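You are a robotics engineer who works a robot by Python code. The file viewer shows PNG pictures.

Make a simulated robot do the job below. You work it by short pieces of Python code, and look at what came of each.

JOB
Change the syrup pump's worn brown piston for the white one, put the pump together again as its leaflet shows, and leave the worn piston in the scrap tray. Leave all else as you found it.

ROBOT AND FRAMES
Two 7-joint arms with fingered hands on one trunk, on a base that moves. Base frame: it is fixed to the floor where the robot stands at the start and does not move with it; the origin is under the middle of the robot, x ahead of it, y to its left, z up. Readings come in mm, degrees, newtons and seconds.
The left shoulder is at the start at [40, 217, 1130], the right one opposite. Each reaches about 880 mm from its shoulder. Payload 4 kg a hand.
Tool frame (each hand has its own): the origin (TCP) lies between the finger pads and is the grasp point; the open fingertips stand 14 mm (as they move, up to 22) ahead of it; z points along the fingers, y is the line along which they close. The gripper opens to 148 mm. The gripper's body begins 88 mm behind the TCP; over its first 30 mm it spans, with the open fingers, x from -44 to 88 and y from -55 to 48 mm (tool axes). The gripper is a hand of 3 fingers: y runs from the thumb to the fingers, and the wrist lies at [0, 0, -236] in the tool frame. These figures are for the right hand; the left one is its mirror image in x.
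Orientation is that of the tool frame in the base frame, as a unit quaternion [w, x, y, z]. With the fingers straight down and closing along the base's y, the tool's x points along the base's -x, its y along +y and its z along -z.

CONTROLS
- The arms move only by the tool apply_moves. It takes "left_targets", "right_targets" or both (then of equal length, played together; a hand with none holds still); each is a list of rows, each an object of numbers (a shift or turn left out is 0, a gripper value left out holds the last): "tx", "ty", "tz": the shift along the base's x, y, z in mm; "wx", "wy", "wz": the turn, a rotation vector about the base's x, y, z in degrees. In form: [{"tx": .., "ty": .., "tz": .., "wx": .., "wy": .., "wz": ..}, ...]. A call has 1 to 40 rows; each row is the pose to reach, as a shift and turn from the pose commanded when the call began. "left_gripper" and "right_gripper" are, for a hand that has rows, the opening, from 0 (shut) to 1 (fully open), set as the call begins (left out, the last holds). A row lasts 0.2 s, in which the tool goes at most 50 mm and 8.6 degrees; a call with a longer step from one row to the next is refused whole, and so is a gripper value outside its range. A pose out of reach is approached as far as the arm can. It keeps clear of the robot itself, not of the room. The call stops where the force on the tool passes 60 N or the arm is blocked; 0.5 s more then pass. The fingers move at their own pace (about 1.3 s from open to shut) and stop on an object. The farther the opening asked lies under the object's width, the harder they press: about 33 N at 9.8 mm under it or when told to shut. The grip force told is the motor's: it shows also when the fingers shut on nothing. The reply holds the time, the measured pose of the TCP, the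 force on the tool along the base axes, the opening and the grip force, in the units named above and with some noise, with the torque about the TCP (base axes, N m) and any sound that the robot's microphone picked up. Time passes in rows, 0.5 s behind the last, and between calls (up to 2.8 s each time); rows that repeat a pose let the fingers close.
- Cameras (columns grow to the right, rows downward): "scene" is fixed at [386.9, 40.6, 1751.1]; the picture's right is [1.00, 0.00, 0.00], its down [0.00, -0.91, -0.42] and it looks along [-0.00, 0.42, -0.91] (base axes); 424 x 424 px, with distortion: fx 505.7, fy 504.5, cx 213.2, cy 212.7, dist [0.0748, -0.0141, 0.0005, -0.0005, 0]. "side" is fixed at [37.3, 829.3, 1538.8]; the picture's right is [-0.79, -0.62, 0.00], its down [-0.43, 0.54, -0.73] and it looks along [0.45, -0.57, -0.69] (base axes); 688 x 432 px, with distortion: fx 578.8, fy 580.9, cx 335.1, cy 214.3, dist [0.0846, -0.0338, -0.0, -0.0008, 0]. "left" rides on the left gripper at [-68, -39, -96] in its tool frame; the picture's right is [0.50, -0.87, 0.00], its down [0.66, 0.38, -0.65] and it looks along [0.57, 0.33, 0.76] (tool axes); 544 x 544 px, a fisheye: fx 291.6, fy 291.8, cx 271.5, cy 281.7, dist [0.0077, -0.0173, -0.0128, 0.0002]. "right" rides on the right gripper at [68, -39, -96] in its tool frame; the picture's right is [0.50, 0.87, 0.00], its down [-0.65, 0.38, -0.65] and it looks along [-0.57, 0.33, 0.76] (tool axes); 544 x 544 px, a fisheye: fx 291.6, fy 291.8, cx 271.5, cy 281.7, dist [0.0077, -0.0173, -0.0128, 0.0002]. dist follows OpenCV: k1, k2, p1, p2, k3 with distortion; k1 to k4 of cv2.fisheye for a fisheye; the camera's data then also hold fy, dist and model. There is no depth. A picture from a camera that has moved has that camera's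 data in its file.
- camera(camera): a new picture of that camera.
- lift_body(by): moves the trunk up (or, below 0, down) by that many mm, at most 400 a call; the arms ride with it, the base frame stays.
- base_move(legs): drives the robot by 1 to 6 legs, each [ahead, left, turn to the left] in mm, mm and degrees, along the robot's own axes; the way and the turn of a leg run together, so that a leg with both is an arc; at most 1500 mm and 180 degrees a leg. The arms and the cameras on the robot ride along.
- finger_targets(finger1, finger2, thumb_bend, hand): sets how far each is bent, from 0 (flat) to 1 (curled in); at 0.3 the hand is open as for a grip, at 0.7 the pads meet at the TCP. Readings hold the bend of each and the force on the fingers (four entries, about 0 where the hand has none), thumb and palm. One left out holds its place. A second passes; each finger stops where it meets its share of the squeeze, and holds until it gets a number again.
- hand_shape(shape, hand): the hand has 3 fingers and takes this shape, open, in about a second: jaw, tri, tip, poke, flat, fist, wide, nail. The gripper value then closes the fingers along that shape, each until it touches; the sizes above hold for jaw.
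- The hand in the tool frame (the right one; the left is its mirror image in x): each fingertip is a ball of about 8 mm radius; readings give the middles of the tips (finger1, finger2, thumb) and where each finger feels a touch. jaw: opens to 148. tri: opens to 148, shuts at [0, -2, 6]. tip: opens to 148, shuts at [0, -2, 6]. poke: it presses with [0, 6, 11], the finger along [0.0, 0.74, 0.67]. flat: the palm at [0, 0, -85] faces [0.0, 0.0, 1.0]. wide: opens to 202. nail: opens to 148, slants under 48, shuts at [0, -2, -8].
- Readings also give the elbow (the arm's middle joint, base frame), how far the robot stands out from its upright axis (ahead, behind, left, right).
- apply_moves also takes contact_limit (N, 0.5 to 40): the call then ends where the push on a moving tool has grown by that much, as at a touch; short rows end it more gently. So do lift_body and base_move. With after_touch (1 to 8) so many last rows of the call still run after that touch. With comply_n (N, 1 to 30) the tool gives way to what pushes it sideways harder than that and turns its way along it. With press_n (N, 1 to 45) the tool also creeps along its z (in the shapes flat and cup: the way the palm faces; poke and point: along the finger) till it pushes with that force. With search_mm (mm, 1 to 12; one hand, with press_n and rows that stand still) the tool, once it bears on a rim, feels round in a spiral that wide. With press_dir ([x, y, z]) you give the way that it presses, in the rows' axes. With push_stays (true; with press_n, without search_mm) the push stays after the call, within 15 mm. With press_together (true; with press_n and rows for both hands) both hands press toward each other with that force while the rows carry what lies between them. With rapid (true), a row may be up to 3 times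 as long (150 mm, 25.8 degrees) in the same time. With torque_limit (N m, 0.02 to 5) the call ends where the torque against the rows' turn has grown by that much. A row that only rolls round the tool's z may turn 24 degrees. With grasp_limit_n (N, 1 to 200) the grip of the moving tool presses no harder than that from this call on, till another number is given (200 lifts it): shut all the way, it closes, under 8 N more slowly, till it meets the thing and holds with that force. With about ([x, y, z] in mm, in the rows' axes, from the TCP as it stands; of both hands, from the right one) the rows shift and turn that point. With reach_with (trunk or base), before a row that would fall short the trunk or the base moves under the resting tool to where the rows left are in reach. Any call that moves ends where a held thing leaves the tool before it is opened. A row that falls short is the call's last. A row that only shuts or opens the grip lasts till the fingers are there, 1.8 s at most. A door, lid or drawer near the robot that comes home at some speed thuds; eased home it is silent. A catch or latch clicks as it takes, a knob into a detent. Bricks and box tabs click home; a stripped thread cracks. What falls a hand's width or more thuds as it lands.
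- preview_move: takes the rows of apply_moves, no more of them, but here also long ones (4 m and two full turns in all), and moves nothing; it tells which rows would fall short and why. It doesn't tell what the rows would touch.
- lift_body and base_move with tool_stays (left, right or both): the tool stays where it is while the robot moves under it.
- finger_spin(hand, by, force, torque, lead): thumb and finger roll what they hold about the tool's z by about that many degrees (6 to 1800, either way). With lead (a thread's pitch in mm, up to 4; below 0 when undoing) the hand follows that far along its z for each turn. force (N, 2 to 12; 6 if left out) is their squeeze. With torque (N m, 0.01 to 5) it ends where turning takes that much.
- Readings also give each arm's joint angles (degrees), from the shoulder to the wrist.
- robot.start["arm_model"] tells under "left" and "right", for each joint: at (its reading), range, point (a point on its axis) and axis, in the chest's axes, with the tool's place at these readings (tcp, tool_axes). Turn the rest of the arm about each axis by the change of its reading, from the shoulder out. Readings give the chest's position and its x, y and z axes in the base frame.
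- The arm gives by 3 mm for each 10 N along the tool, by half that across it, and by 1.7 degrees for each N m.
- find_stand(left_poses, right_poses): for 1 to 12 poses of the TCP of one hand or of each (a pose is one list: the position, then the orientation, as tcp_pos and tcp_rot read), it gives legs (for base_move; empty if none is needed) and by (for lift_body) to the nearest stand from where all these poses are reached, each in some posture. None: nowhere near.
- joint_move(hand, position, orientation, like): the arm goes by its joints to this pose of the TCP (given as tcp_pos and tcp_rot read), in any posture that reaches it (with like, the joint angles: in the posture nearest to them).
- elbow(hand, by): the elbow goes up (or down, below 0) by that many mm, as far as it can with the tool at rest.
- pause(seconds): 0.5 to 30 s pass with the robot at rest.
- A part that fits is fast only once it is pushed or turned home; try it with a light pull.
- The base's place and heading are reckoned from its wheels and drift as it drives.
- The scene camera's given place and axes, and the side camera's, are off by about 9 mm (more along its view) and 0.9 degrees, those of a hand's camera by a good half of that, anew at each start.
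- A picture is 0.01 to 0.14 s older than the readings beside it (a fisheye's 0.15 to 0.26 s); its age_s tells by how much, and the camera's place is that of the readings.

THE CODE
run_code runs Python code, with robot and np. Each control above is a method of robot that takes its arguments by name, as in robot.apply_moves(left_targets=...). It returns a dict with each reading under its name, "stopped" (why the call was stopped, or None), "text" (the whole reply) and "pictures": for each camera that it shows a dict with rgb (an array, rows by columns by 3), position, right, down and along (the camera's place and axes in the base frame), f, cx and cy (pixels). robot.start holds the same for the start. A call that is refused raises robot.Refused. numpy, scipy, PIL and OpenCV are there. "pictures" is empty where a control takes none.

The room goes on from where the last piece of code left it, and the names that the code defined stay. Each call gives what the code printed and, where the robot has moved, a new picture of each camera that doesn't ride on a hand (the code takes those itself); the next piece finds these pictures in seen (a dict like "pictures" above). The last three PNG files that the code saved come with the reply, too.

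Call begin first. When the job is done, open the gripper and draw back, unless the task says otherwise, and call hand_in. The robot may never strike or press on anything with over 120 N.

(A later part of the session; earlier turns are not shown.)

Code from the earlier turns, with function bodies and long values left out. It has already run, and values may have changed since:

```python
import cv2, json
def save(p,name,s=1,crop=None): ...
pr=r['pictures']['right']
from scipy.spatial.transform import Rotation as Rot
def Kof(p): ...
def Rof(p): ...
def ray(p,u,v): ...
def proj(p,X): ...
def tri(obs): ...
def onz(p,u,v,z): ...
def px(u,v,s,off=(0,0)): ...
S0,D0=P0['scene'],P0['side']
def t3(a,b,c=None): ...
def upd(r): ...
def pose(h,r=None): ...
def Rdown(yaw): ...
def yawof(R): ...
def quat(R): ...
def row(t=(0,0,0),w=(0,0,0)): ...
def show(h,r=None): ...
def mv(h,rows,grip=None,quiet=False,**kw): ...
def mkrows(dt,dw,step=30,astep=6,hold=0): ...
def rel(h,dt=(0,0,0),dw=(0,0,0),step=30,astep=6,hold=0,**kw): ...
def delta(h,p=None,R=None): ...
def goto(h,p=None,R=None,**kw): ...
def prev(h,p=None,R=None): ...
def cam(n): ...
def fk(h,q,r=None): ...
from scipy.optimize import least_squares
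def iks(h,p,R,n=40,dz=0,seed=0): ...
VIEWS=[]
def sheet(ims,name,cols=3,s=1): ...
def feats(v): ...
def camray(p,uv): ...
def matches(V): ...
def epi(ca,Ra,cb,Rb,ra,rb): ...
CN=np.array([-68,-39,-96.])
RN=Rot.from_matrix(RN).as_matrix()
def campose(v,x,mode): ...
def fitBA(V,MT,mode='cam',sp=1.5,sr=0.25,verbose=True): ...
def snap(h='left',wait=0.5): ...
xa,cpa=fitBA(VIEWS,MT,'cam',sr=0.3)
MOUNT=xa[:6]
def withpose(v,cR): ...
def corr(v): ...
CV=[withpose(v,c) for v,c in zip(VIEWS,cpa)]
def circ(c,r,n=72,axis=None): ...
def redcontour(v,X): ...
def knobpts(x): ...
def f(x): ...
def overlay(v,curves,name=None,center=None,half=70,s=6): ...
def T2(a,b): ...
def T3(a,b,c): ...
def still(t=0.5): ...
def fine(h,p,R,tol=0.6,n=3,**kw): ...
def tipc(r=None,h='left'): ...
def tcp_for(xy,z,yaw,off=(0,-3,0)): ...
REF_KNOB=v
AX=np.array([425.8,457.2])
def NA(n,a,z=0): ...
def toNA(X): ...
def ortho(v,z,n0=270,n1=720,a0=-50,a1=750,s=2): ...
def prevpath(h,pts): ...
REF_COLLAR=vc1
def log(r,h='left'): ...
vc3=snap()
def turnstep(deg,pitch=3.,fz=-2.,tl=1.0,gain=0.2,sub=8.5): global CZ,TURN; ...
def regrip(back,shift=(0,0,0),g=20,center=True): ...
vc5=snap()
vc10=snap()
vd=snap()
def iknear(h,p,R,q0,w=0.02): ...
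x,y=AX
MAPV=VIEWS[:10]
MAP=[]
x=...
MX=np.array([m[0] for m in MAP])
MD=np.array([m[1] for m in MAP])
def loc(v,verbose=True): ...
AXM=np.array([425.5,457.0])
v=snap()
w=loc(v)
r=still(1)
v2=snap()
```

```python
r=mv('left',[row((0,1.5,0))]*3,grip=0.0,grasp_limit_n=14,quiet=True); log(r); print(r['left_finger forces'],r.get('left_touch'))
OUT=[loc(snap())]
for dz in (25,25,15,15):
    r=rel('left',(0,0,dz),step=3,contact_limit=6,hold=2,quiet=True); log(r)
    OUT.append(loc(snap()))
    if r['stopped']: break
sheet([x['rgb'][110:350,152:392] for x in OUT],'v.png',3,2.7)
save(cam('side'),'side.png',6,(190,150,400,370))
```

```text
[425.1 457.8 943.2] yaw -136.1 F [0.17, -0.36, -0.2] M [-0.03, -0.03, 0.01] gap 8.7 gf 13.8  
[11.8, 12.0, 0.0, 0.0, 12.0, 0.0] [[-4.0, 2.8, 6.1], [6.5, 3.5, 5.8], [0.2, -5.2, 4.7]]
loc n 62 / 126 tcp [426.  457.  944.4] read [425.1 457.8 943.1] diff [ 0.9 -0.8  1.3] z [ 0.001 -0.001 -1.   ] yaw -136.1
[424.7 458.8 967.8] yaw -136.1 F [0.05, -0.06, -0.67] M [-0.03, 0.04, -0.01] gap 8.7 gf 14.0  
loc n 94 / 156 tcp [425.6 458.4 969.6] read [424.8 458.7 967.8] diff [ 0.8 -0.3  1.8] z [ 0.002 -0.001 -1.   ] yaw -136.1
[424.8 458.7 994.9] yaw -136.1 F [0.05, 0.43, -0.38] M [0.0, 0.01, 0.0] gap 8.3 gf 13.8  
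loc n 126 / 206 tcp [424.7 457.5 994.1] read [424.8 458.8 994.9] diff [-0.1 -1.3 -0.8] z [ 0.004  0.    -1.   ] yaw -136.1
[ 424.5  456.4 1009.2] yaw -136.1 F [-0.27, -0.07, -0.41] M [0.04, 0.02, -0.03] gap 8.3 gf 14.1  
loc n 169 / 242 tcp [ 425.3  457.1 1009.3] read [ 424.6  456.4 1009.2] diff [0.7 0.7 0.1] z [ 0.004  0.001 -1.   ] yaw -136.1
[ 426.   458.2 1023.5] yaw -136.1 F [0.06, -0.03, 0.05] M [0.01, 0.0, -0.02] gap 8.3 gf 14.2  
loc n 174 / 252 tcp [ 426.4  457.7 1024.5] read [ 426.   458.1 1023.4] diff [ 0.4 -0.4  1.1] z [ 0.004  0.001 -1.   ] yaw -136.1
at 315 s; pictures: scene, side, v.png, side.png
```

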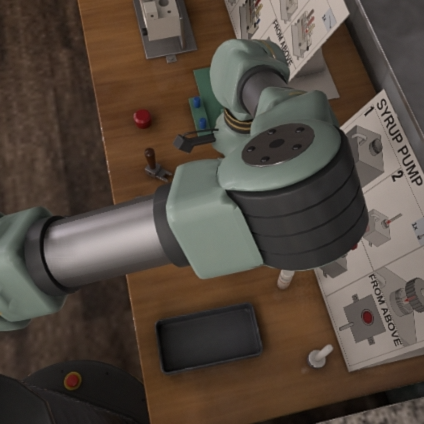

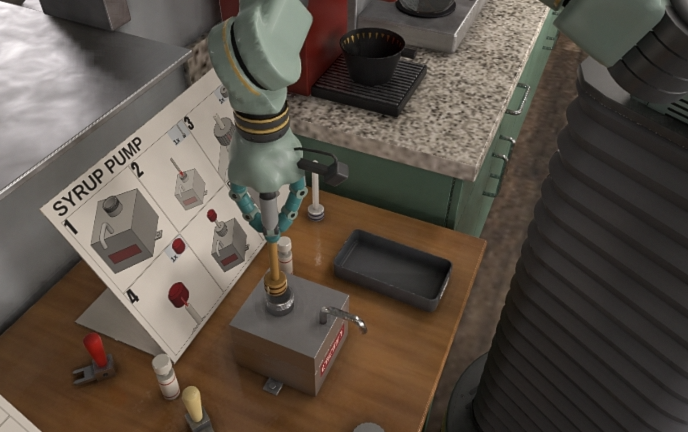

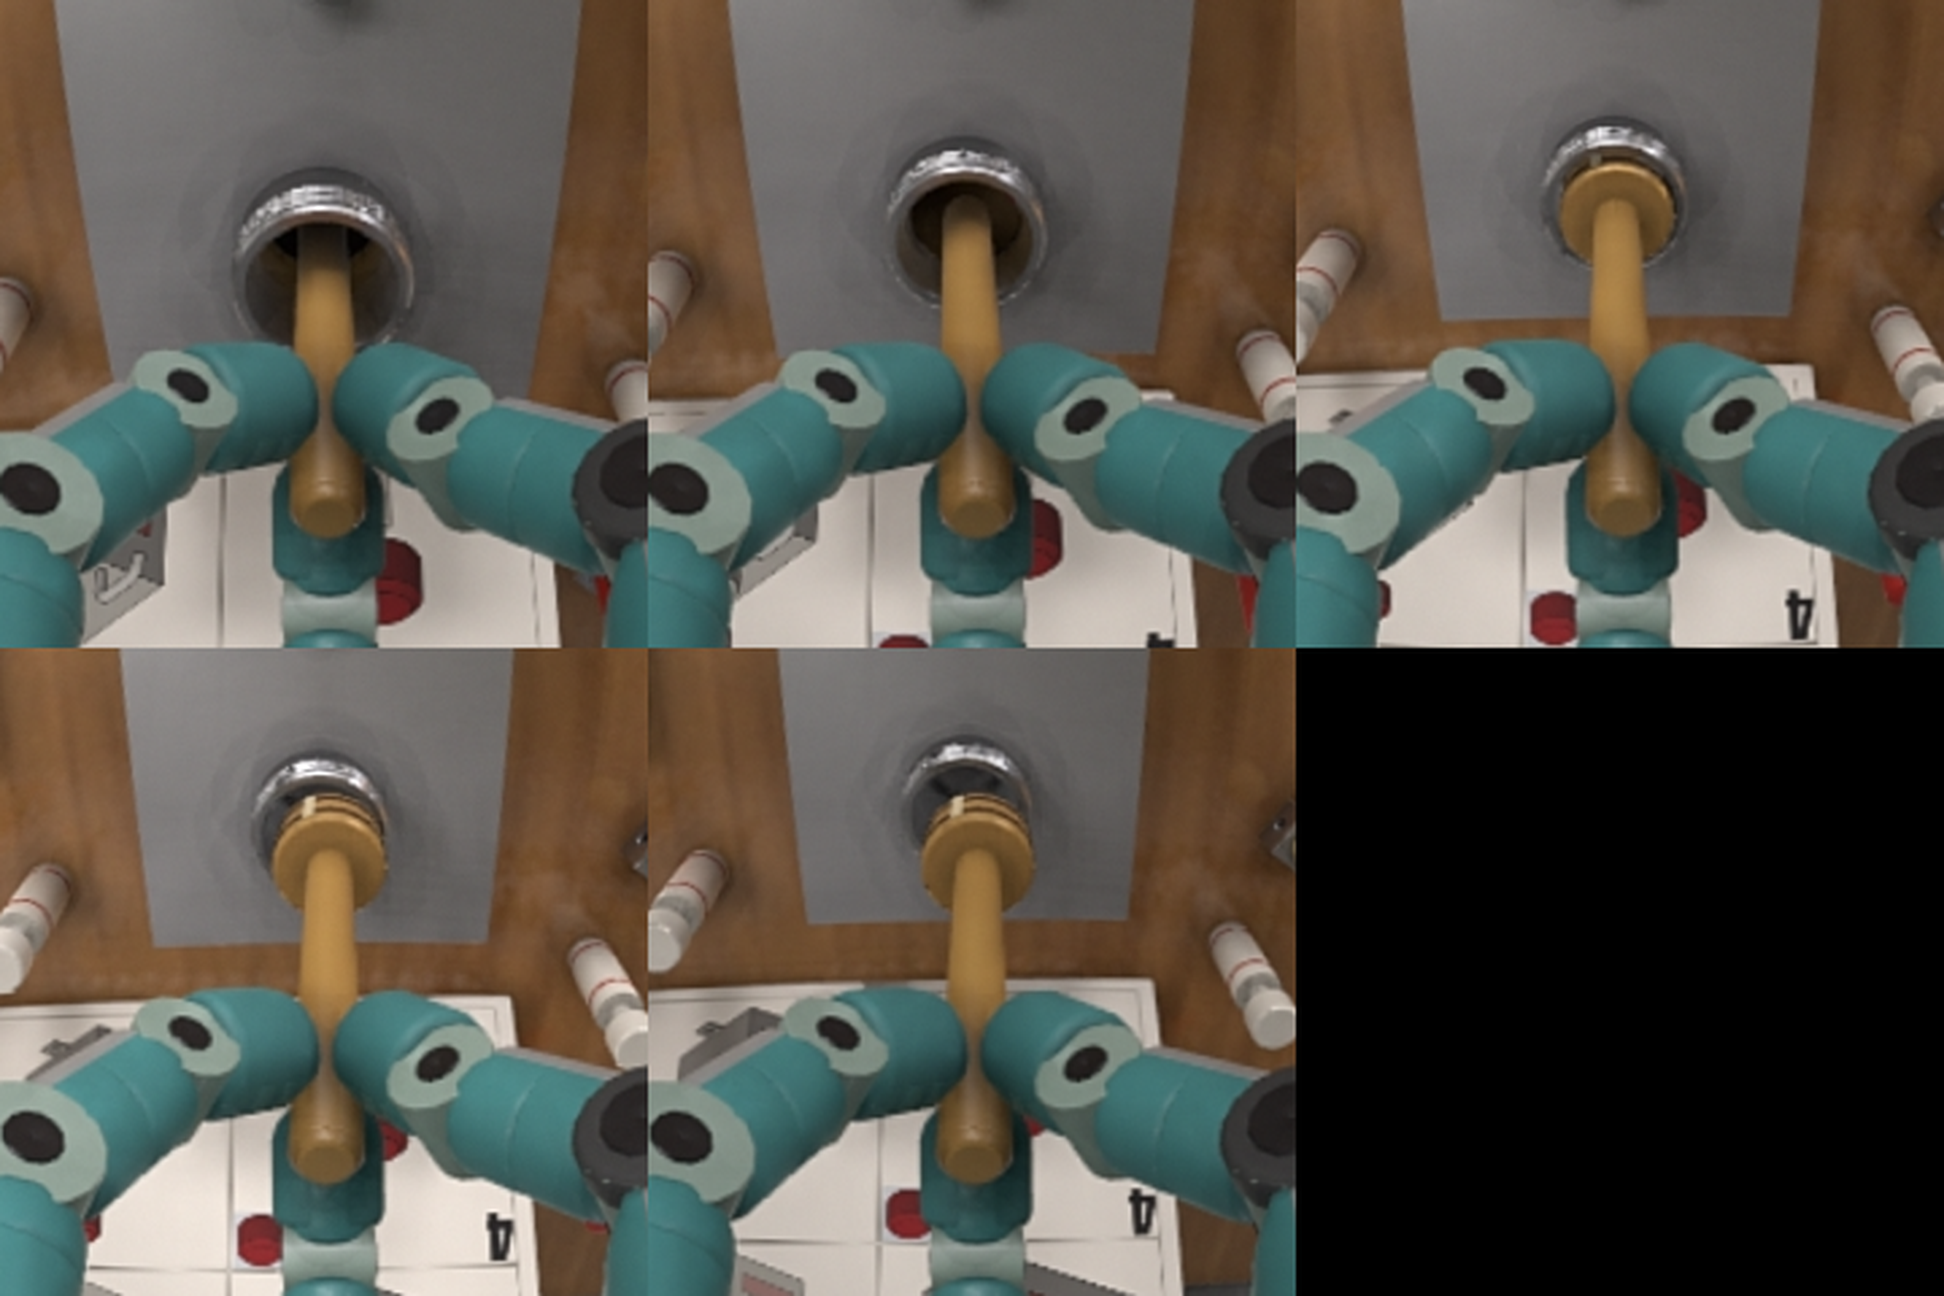

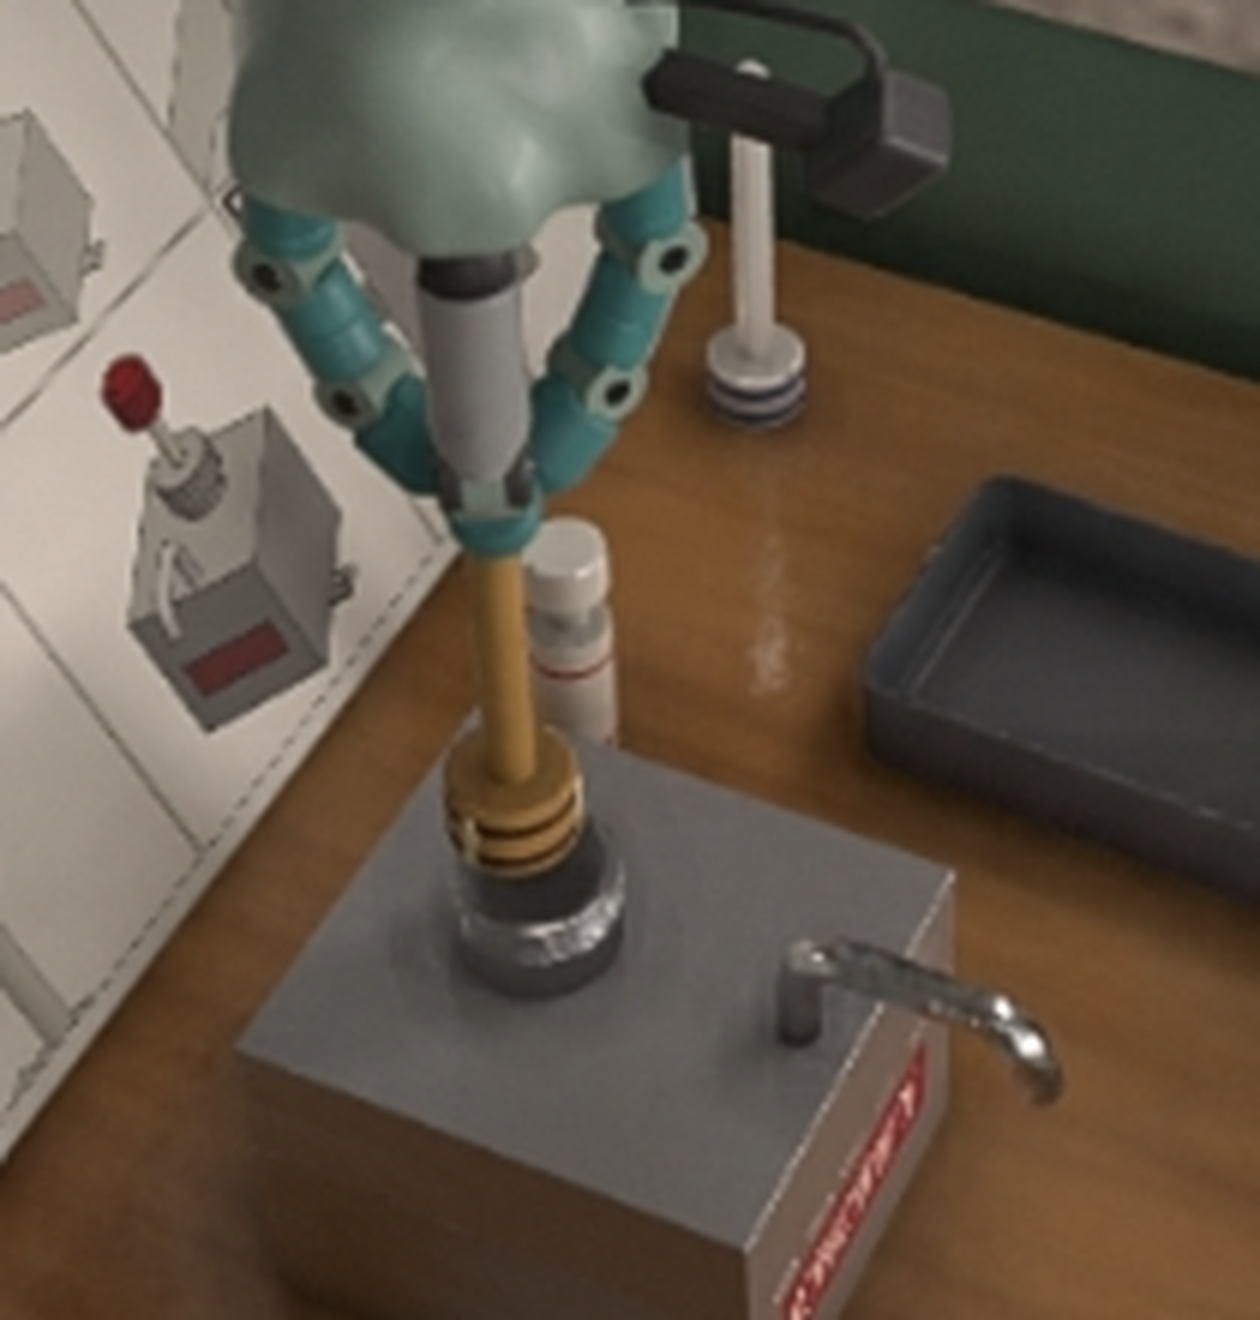

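```python
TS=NA(435,131)[:2]
r=rel('left',(0,0,25),step=10,quiet=True)
prevpath('left',[(np.r_[TS,1045],Rdown(-136)),(np.r_[TS,875],Rdown(-136))])
r=goto('left',np.r_[TS,1045],Rdown(-136),step=15,hold=1,quiet=True); log(r); print(r['left_joint angles'],r['left_elbow'])
r=goto('left',np.r_[TS,940],Rdown(-136),step=12,hold=1,quiet=True); log(r); print(r['left_joint angles'],r['left_elbow'])
v=snap(); w=loc(v)
overlay(w,[circ(np.r_[TS,761],16)],'left.png',half=272,s=2.2)
```

```text
every row is in reach
left fingertips at the last pose, as now bent (base frame): [[387.0, 223.0, 870.0], [402.0, 236.0, 871.0], [382.0, 241.0, 871.0]]
[ 390.   234.2 1044.7] yaw -136.0 F [0.3, 0.0, -1.0] M [-0.01, -0.01, 0.01] gap 8.3 gf 14.1  
[118.9, -20.6, 119.6, 140.6, 66.6, 68.5, 21.3] [372.1, 0.4, 1428.4]
[388.1 231.6 941.7] yaw -136.1 F [-1.0, -1.1, -1.4] M [0.0, 0.03, 0.02] gap 8.3 gf 14.1  
[102.3, -19.3, 126.5, 138.4, 88.4, 70.4, 12.1] [407.7, -4.6, 1324.8]
loc n 57 / 87 tcp [390.7 231.7 942.1] read [388.1 231.5 941.8] diff [2.6 0.2 0.3] z [ 0.     0.007 -1.   ] yaw -136.2
at 323 s; pictures: scene, side, left.png
```

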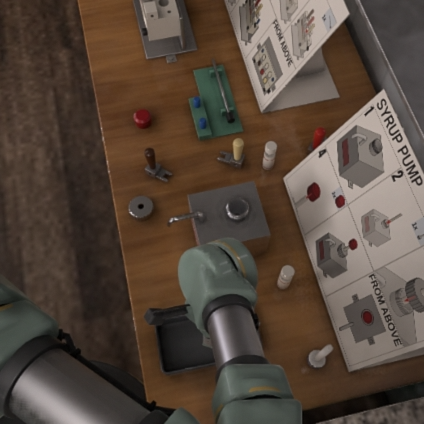

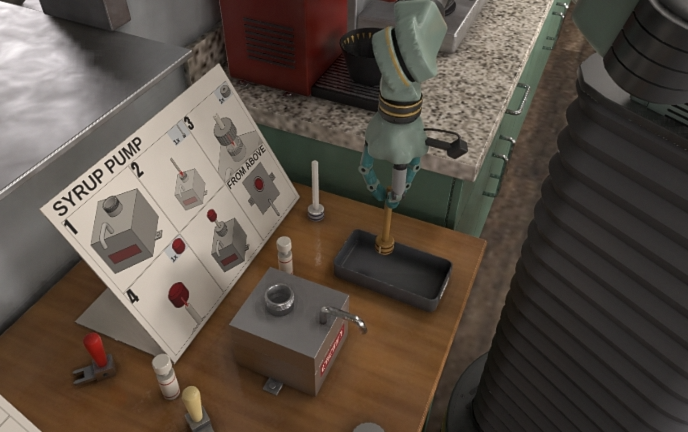

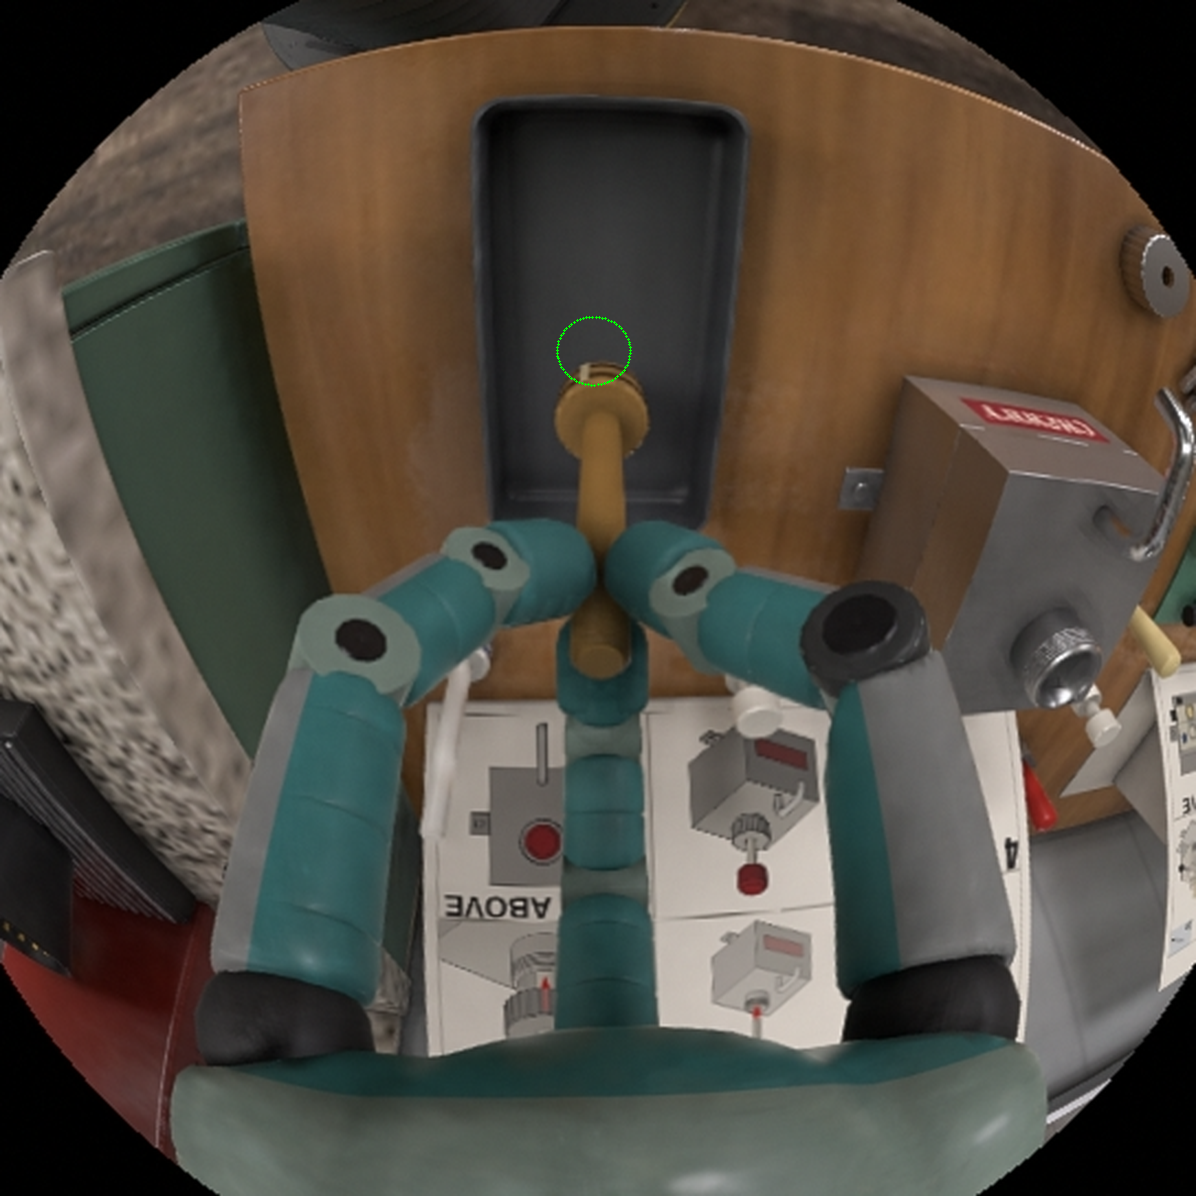

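```python
r=rel('left',(0,3,-40),step=8,contact_limit=4,quiet=True); log(r)
if not r['stopped']:
    r=rel('left',(0,0,-30),step=1.5,contact_limit=2.5,quiet=True); log(r)
r=still(1); log(r); print(r['left_finger forces'],r.get('left_touch'),r['left_elbow'])
v=snap(); w=loc(v); save(v,'left.png',3,(122,60,422,360))
save(cam('side'),'side.png',6,(300,130,500,330))
```

```text
[390.9 233.5 901. ] yaw -136.1 F [0.0, -0.8, -0.5] M [-0.01, 0.01, -0.01] gap 8.4 gf 14.1  
[390.8 232.4 887.3] yaw -136.0 F [-1.0, 0.3, 2.6] M [-0.03, -0.01, -0.02] gap 8.7 gf 14.6 stopped in row 12 (left hand): the force on the tool changed by as much as was asked; the  
[390.7 232.6 887.4] yaw -136.0 F [-0.01, -0.12, 0.44] M [0.02, -0.02, 0.03] gap 8.7 gf 13.9  
[13.1, 13.2, 0.0, 0.0, 12.7, 0.1] [[-4.3, 2.0, 5.0], [7.2, 3.6, 4.0], [0.1, -4.7, 5.4]] [413.7, -2.6, 1271.4]
loc n 22 / 68 tcp [407.6 236.1 943.8] read [390.7 232.6 887.4] diff [16.9  3.5 56.4] z [-0.204 -0.049 -0.978] yaw -135.4
at 330 s; pictures: scene, side, left.png, side.png
```

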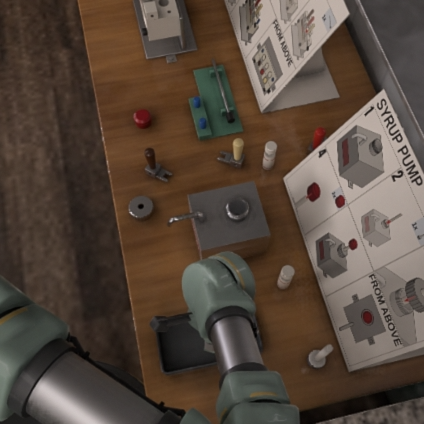

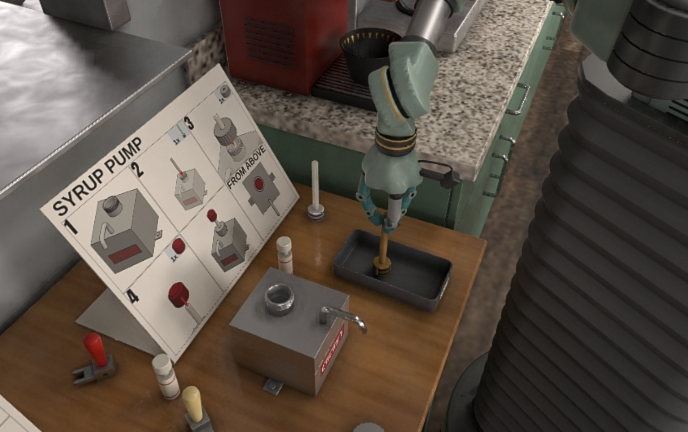

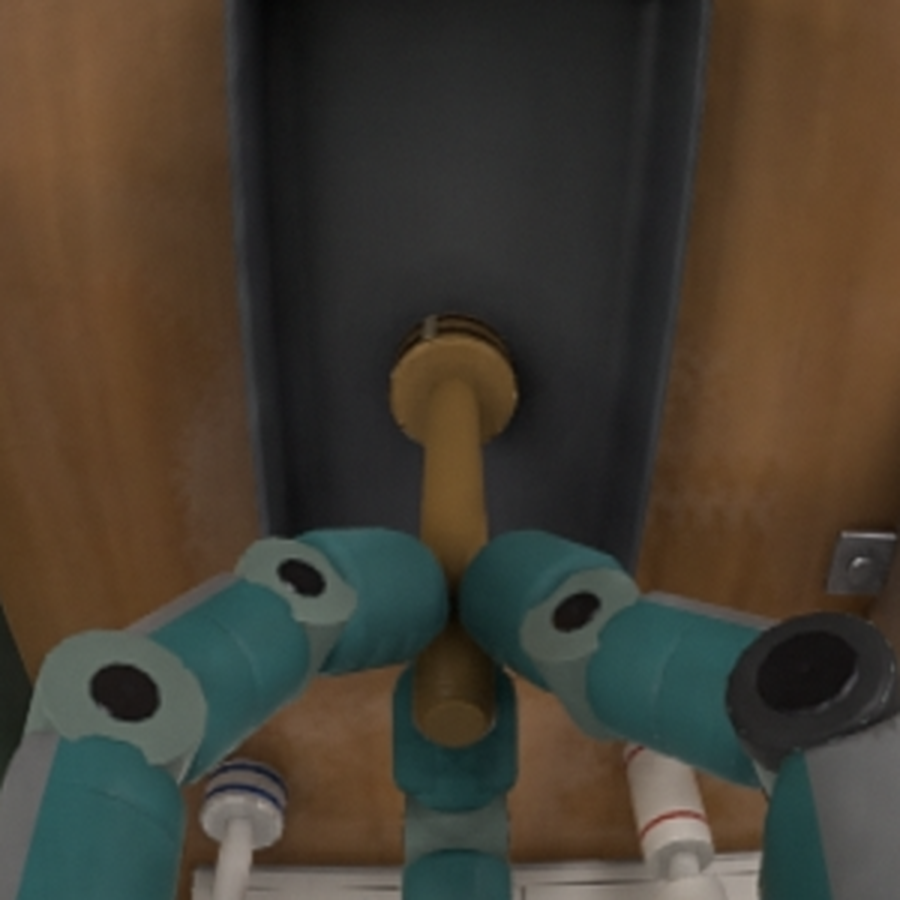

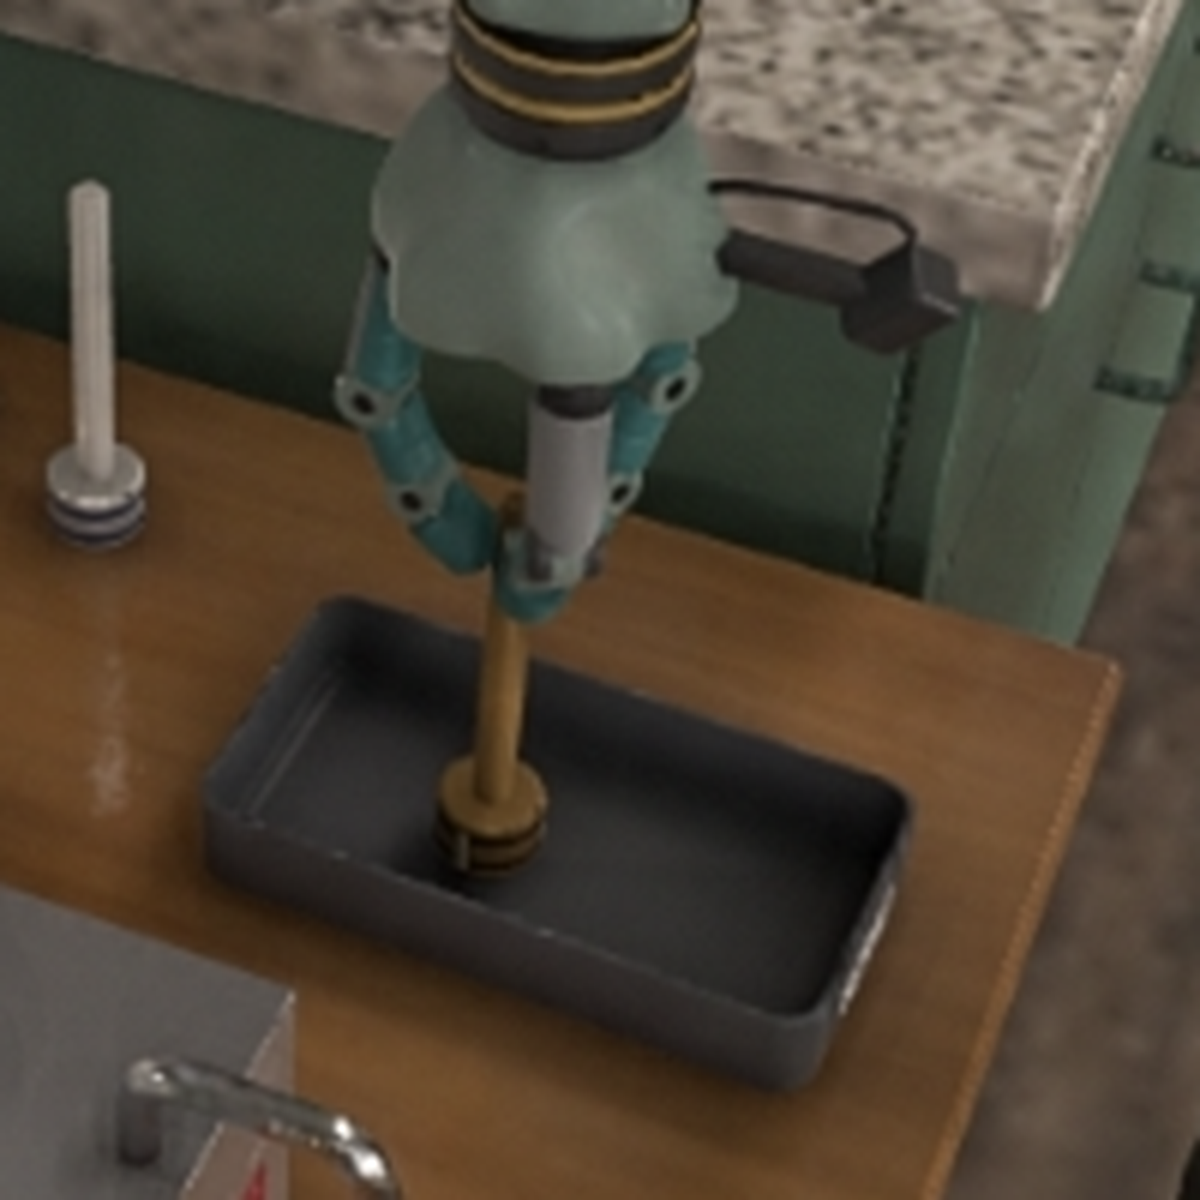

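```python
r=mv('left',[row()]*3,grip=0.0,grasp_limit_n=3,quiet=True); log(r)
r=mv('left',[row()],grip=0.28,quiet=True); log(r)
v1=snap()
r=rel('left',(0,0,60),step=10,quiet=True); log(r)
v2=snap()
r=goto('left',np.r_[TS,990],Rdown(-136),step=20,quiet=True)
r=goto('left',(480,225,990),Rdown(-136),step=20,quiet=True,hold=1); log(r); print(r['left_joint angles'],r['left_elbow'])
v3=snap(); w3=loc(v3)
sheet([x['rgb'][60:360,122:422] for x in (v1,v2)],'v.png',2,2.5); save(v3,'left.png',2.5)
```

```text
[390.6 232.6 887.7] yaw -136.0 F [-0.08, 0.18, 0.82] M [0.01, -0.01, -0.01] gap 8.7 gf 3.4  
[390.7 232.5 887.3] yaw -136.0 F [-0.04, 0.27, 0.69] M [-0.01, -0.01, -0.01] gap 40.2 gf 0.0  
[389.5 235.5 948.5] yaw -136.0 F [0.4, -0.9, 0.3] M [0.01, 0.01, -0.01] gap 40.6 gf 0.0  
[479.7 224.3 988.7] yaw -136.0 F [-0.3, 0.1, -1.2] M [-0.02, 0.03, -0.03] gap 40.6 gf 0.1  
[107.5, -19.9, 121.2, 121.5, 68.6, 71.2, 35.5] [400.9, -4.2, 1361.2]
loc n 61 / 110 tcp [481.1 225.  990.9] read [479.4 224.4 988.9] diff [1.7 0.6 2. ] z [-0.007 -0.006 -1.   ] yaw -136.2
at 338 s; pictures: scene, side, v.png, left.png
```

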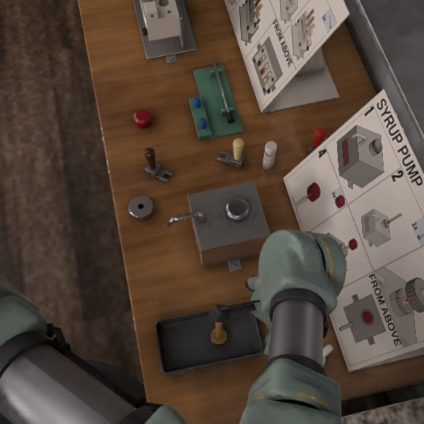

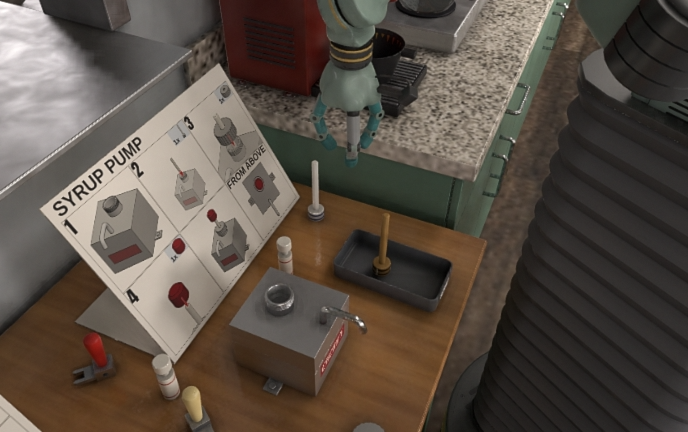

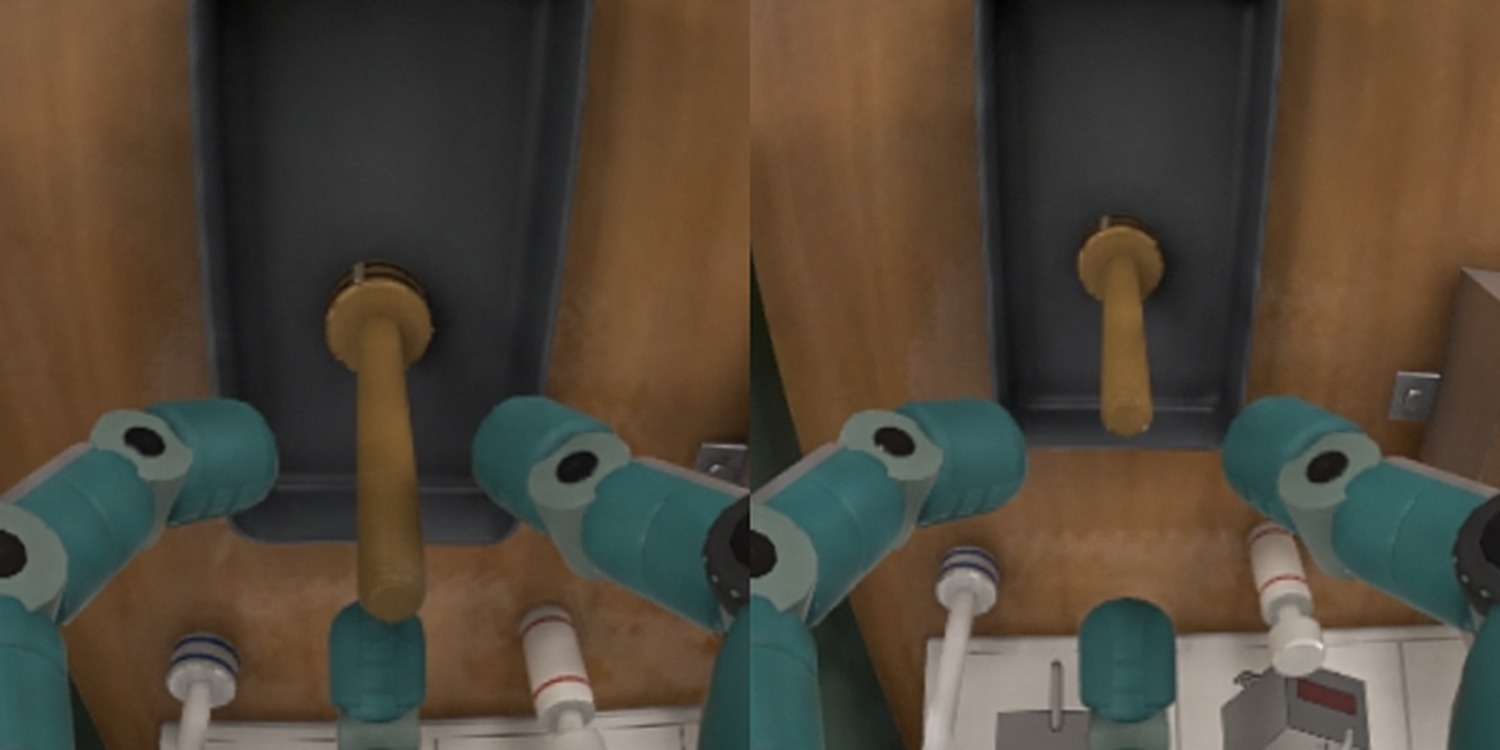

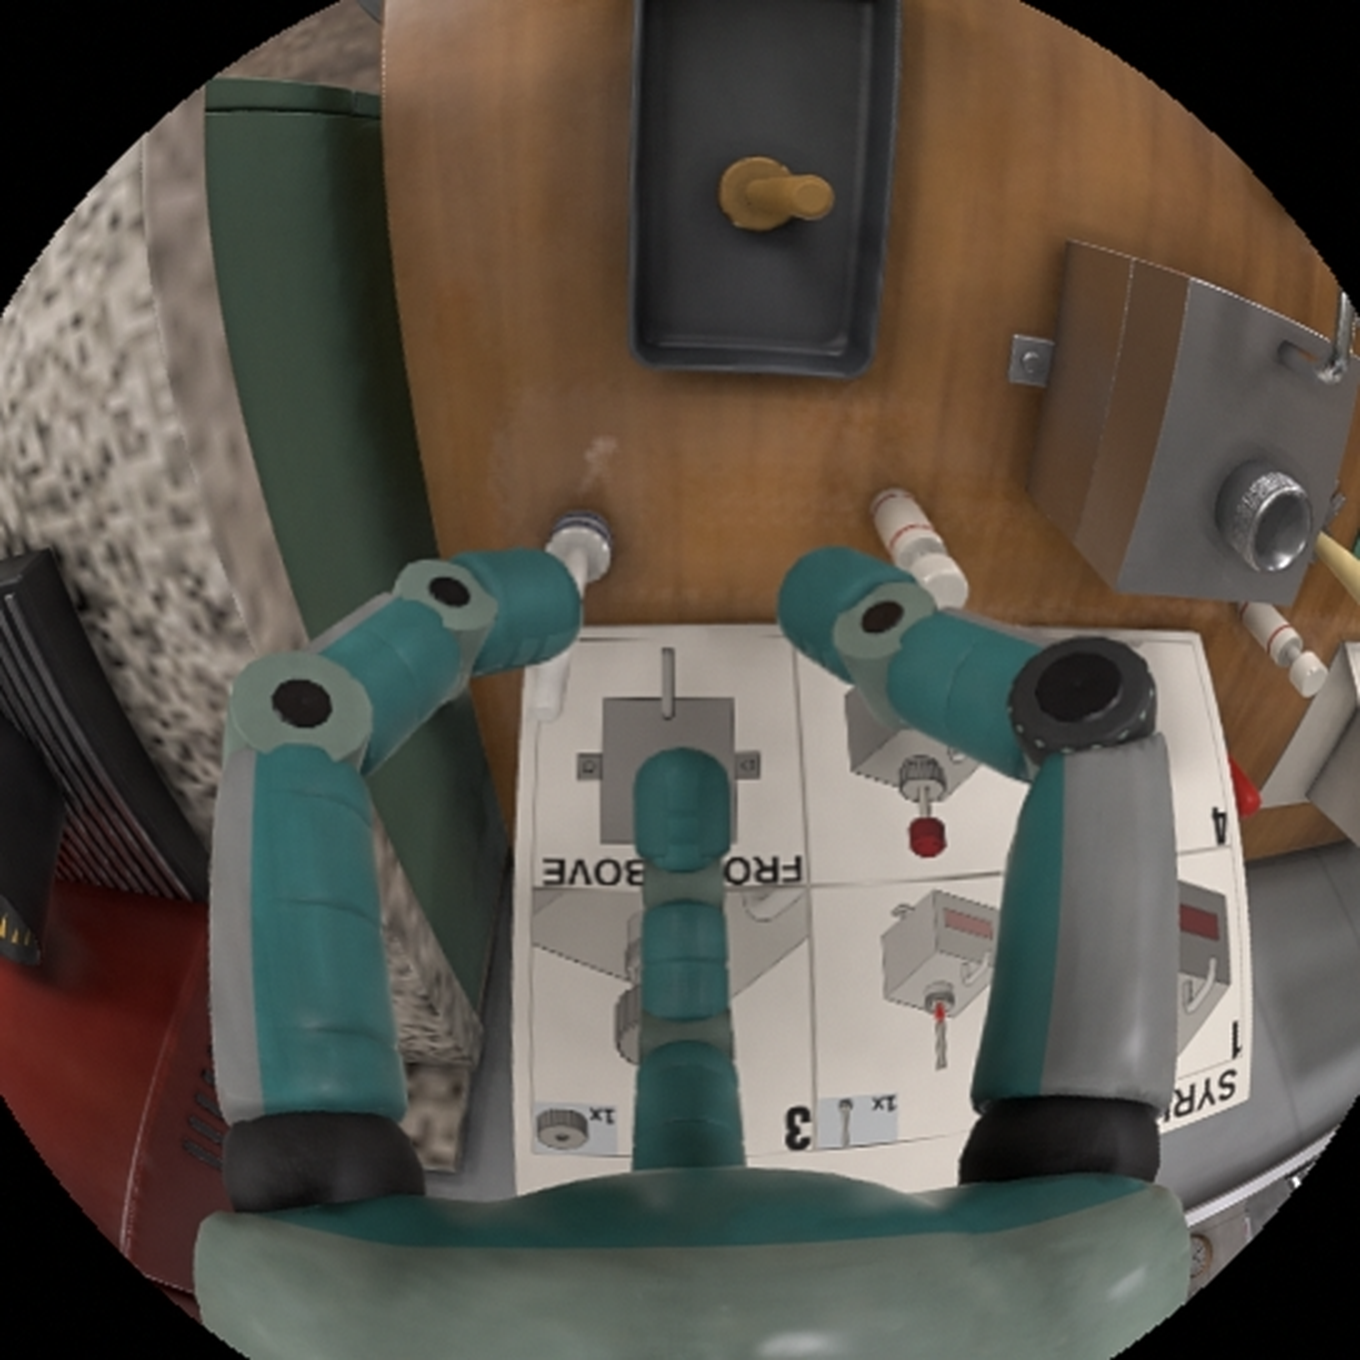

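```python
print('white top',tri([(w3,*px(544,713,2.5)),(CV[4],*px(30,817-653,1.2)),(CV[5],*px(915-653,1106-653,1.2)),(CV[6],*px(1769-1306,1082-653,1.2))]))
print('white head',tri([(w3,*px(578,553,2.5)),(CV[4],*px(88,790-653,1.2)),(CV[5],*px(924-653,1036-653,1.2)),(CV[6],*px(1747-1306,1013-653,1.2))]))
X=tri([(D0,*px(790,237,2.5)),(w3,*px(207,905,2.5))]); print('machine foot corner',X,toNA(X[0]))
sd=cam('side')
X=tri([(sd,474,170),(pr,*px(632,113,2))]); print('counter corner',X,toNA(X[0]))
X=tri([(w3,*px(460,1172,2.5)),(pr,*px(417,837,2))]); print('counter back corner',X,toNA(X[0]))
r=goto('left',(540,200,990),Rdown(-136),step=20,quiet=True,hold=1); log(r); print(r['left_joint angles'],r['left_elbow'])
v4=snap(); w4=loc(v4); save(v4,'left.png',2.5)
save(cam('right'),'right.png',2)
```

```text
white top (array([573.8, 200.2, 889.6]), [3.5, 2.0, 0.7, 2.7])
white head (array([574.6, 199.1, 772. ]), [1.3, 1.3, 0.6, 2.7])
machine foot corner (array([690.8,  59.4, 925.3]), [10.4, 10.4]) (np.float64(684.5), np.float64(-110.7))
counter corner (array([343.1,  35.1, 878.8]), [2.2, 2.2]) (np.float64(341.3), np.float64(-49.5))
counter back corner (array([935.6, 176.6, 972.8]), [3.9, 3.9]) (np.float64(950.4), np.float64(-56.6))
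[539.6 200.7 989.8] yaw -136.0 F [-0.8, 0.6, -0.1] M [0.02, 0.0, -0.02] gap 40.6 gf 0.0  
[105.3, -20.4, 119.8, 107.8, 62.2, 74.2, 49.2] [399.4, -5.4, 1350.4]
loc n 49 / 108 tcp [540.9 200.5 991. ] read [539.2 200.7 989.9] diff [ 1.7 -0.2  1.1] z [ 0.001 -0.001 -1.   ] yaw -136.2
at 340 s; pictures: scene, side, left.png, right.png
```

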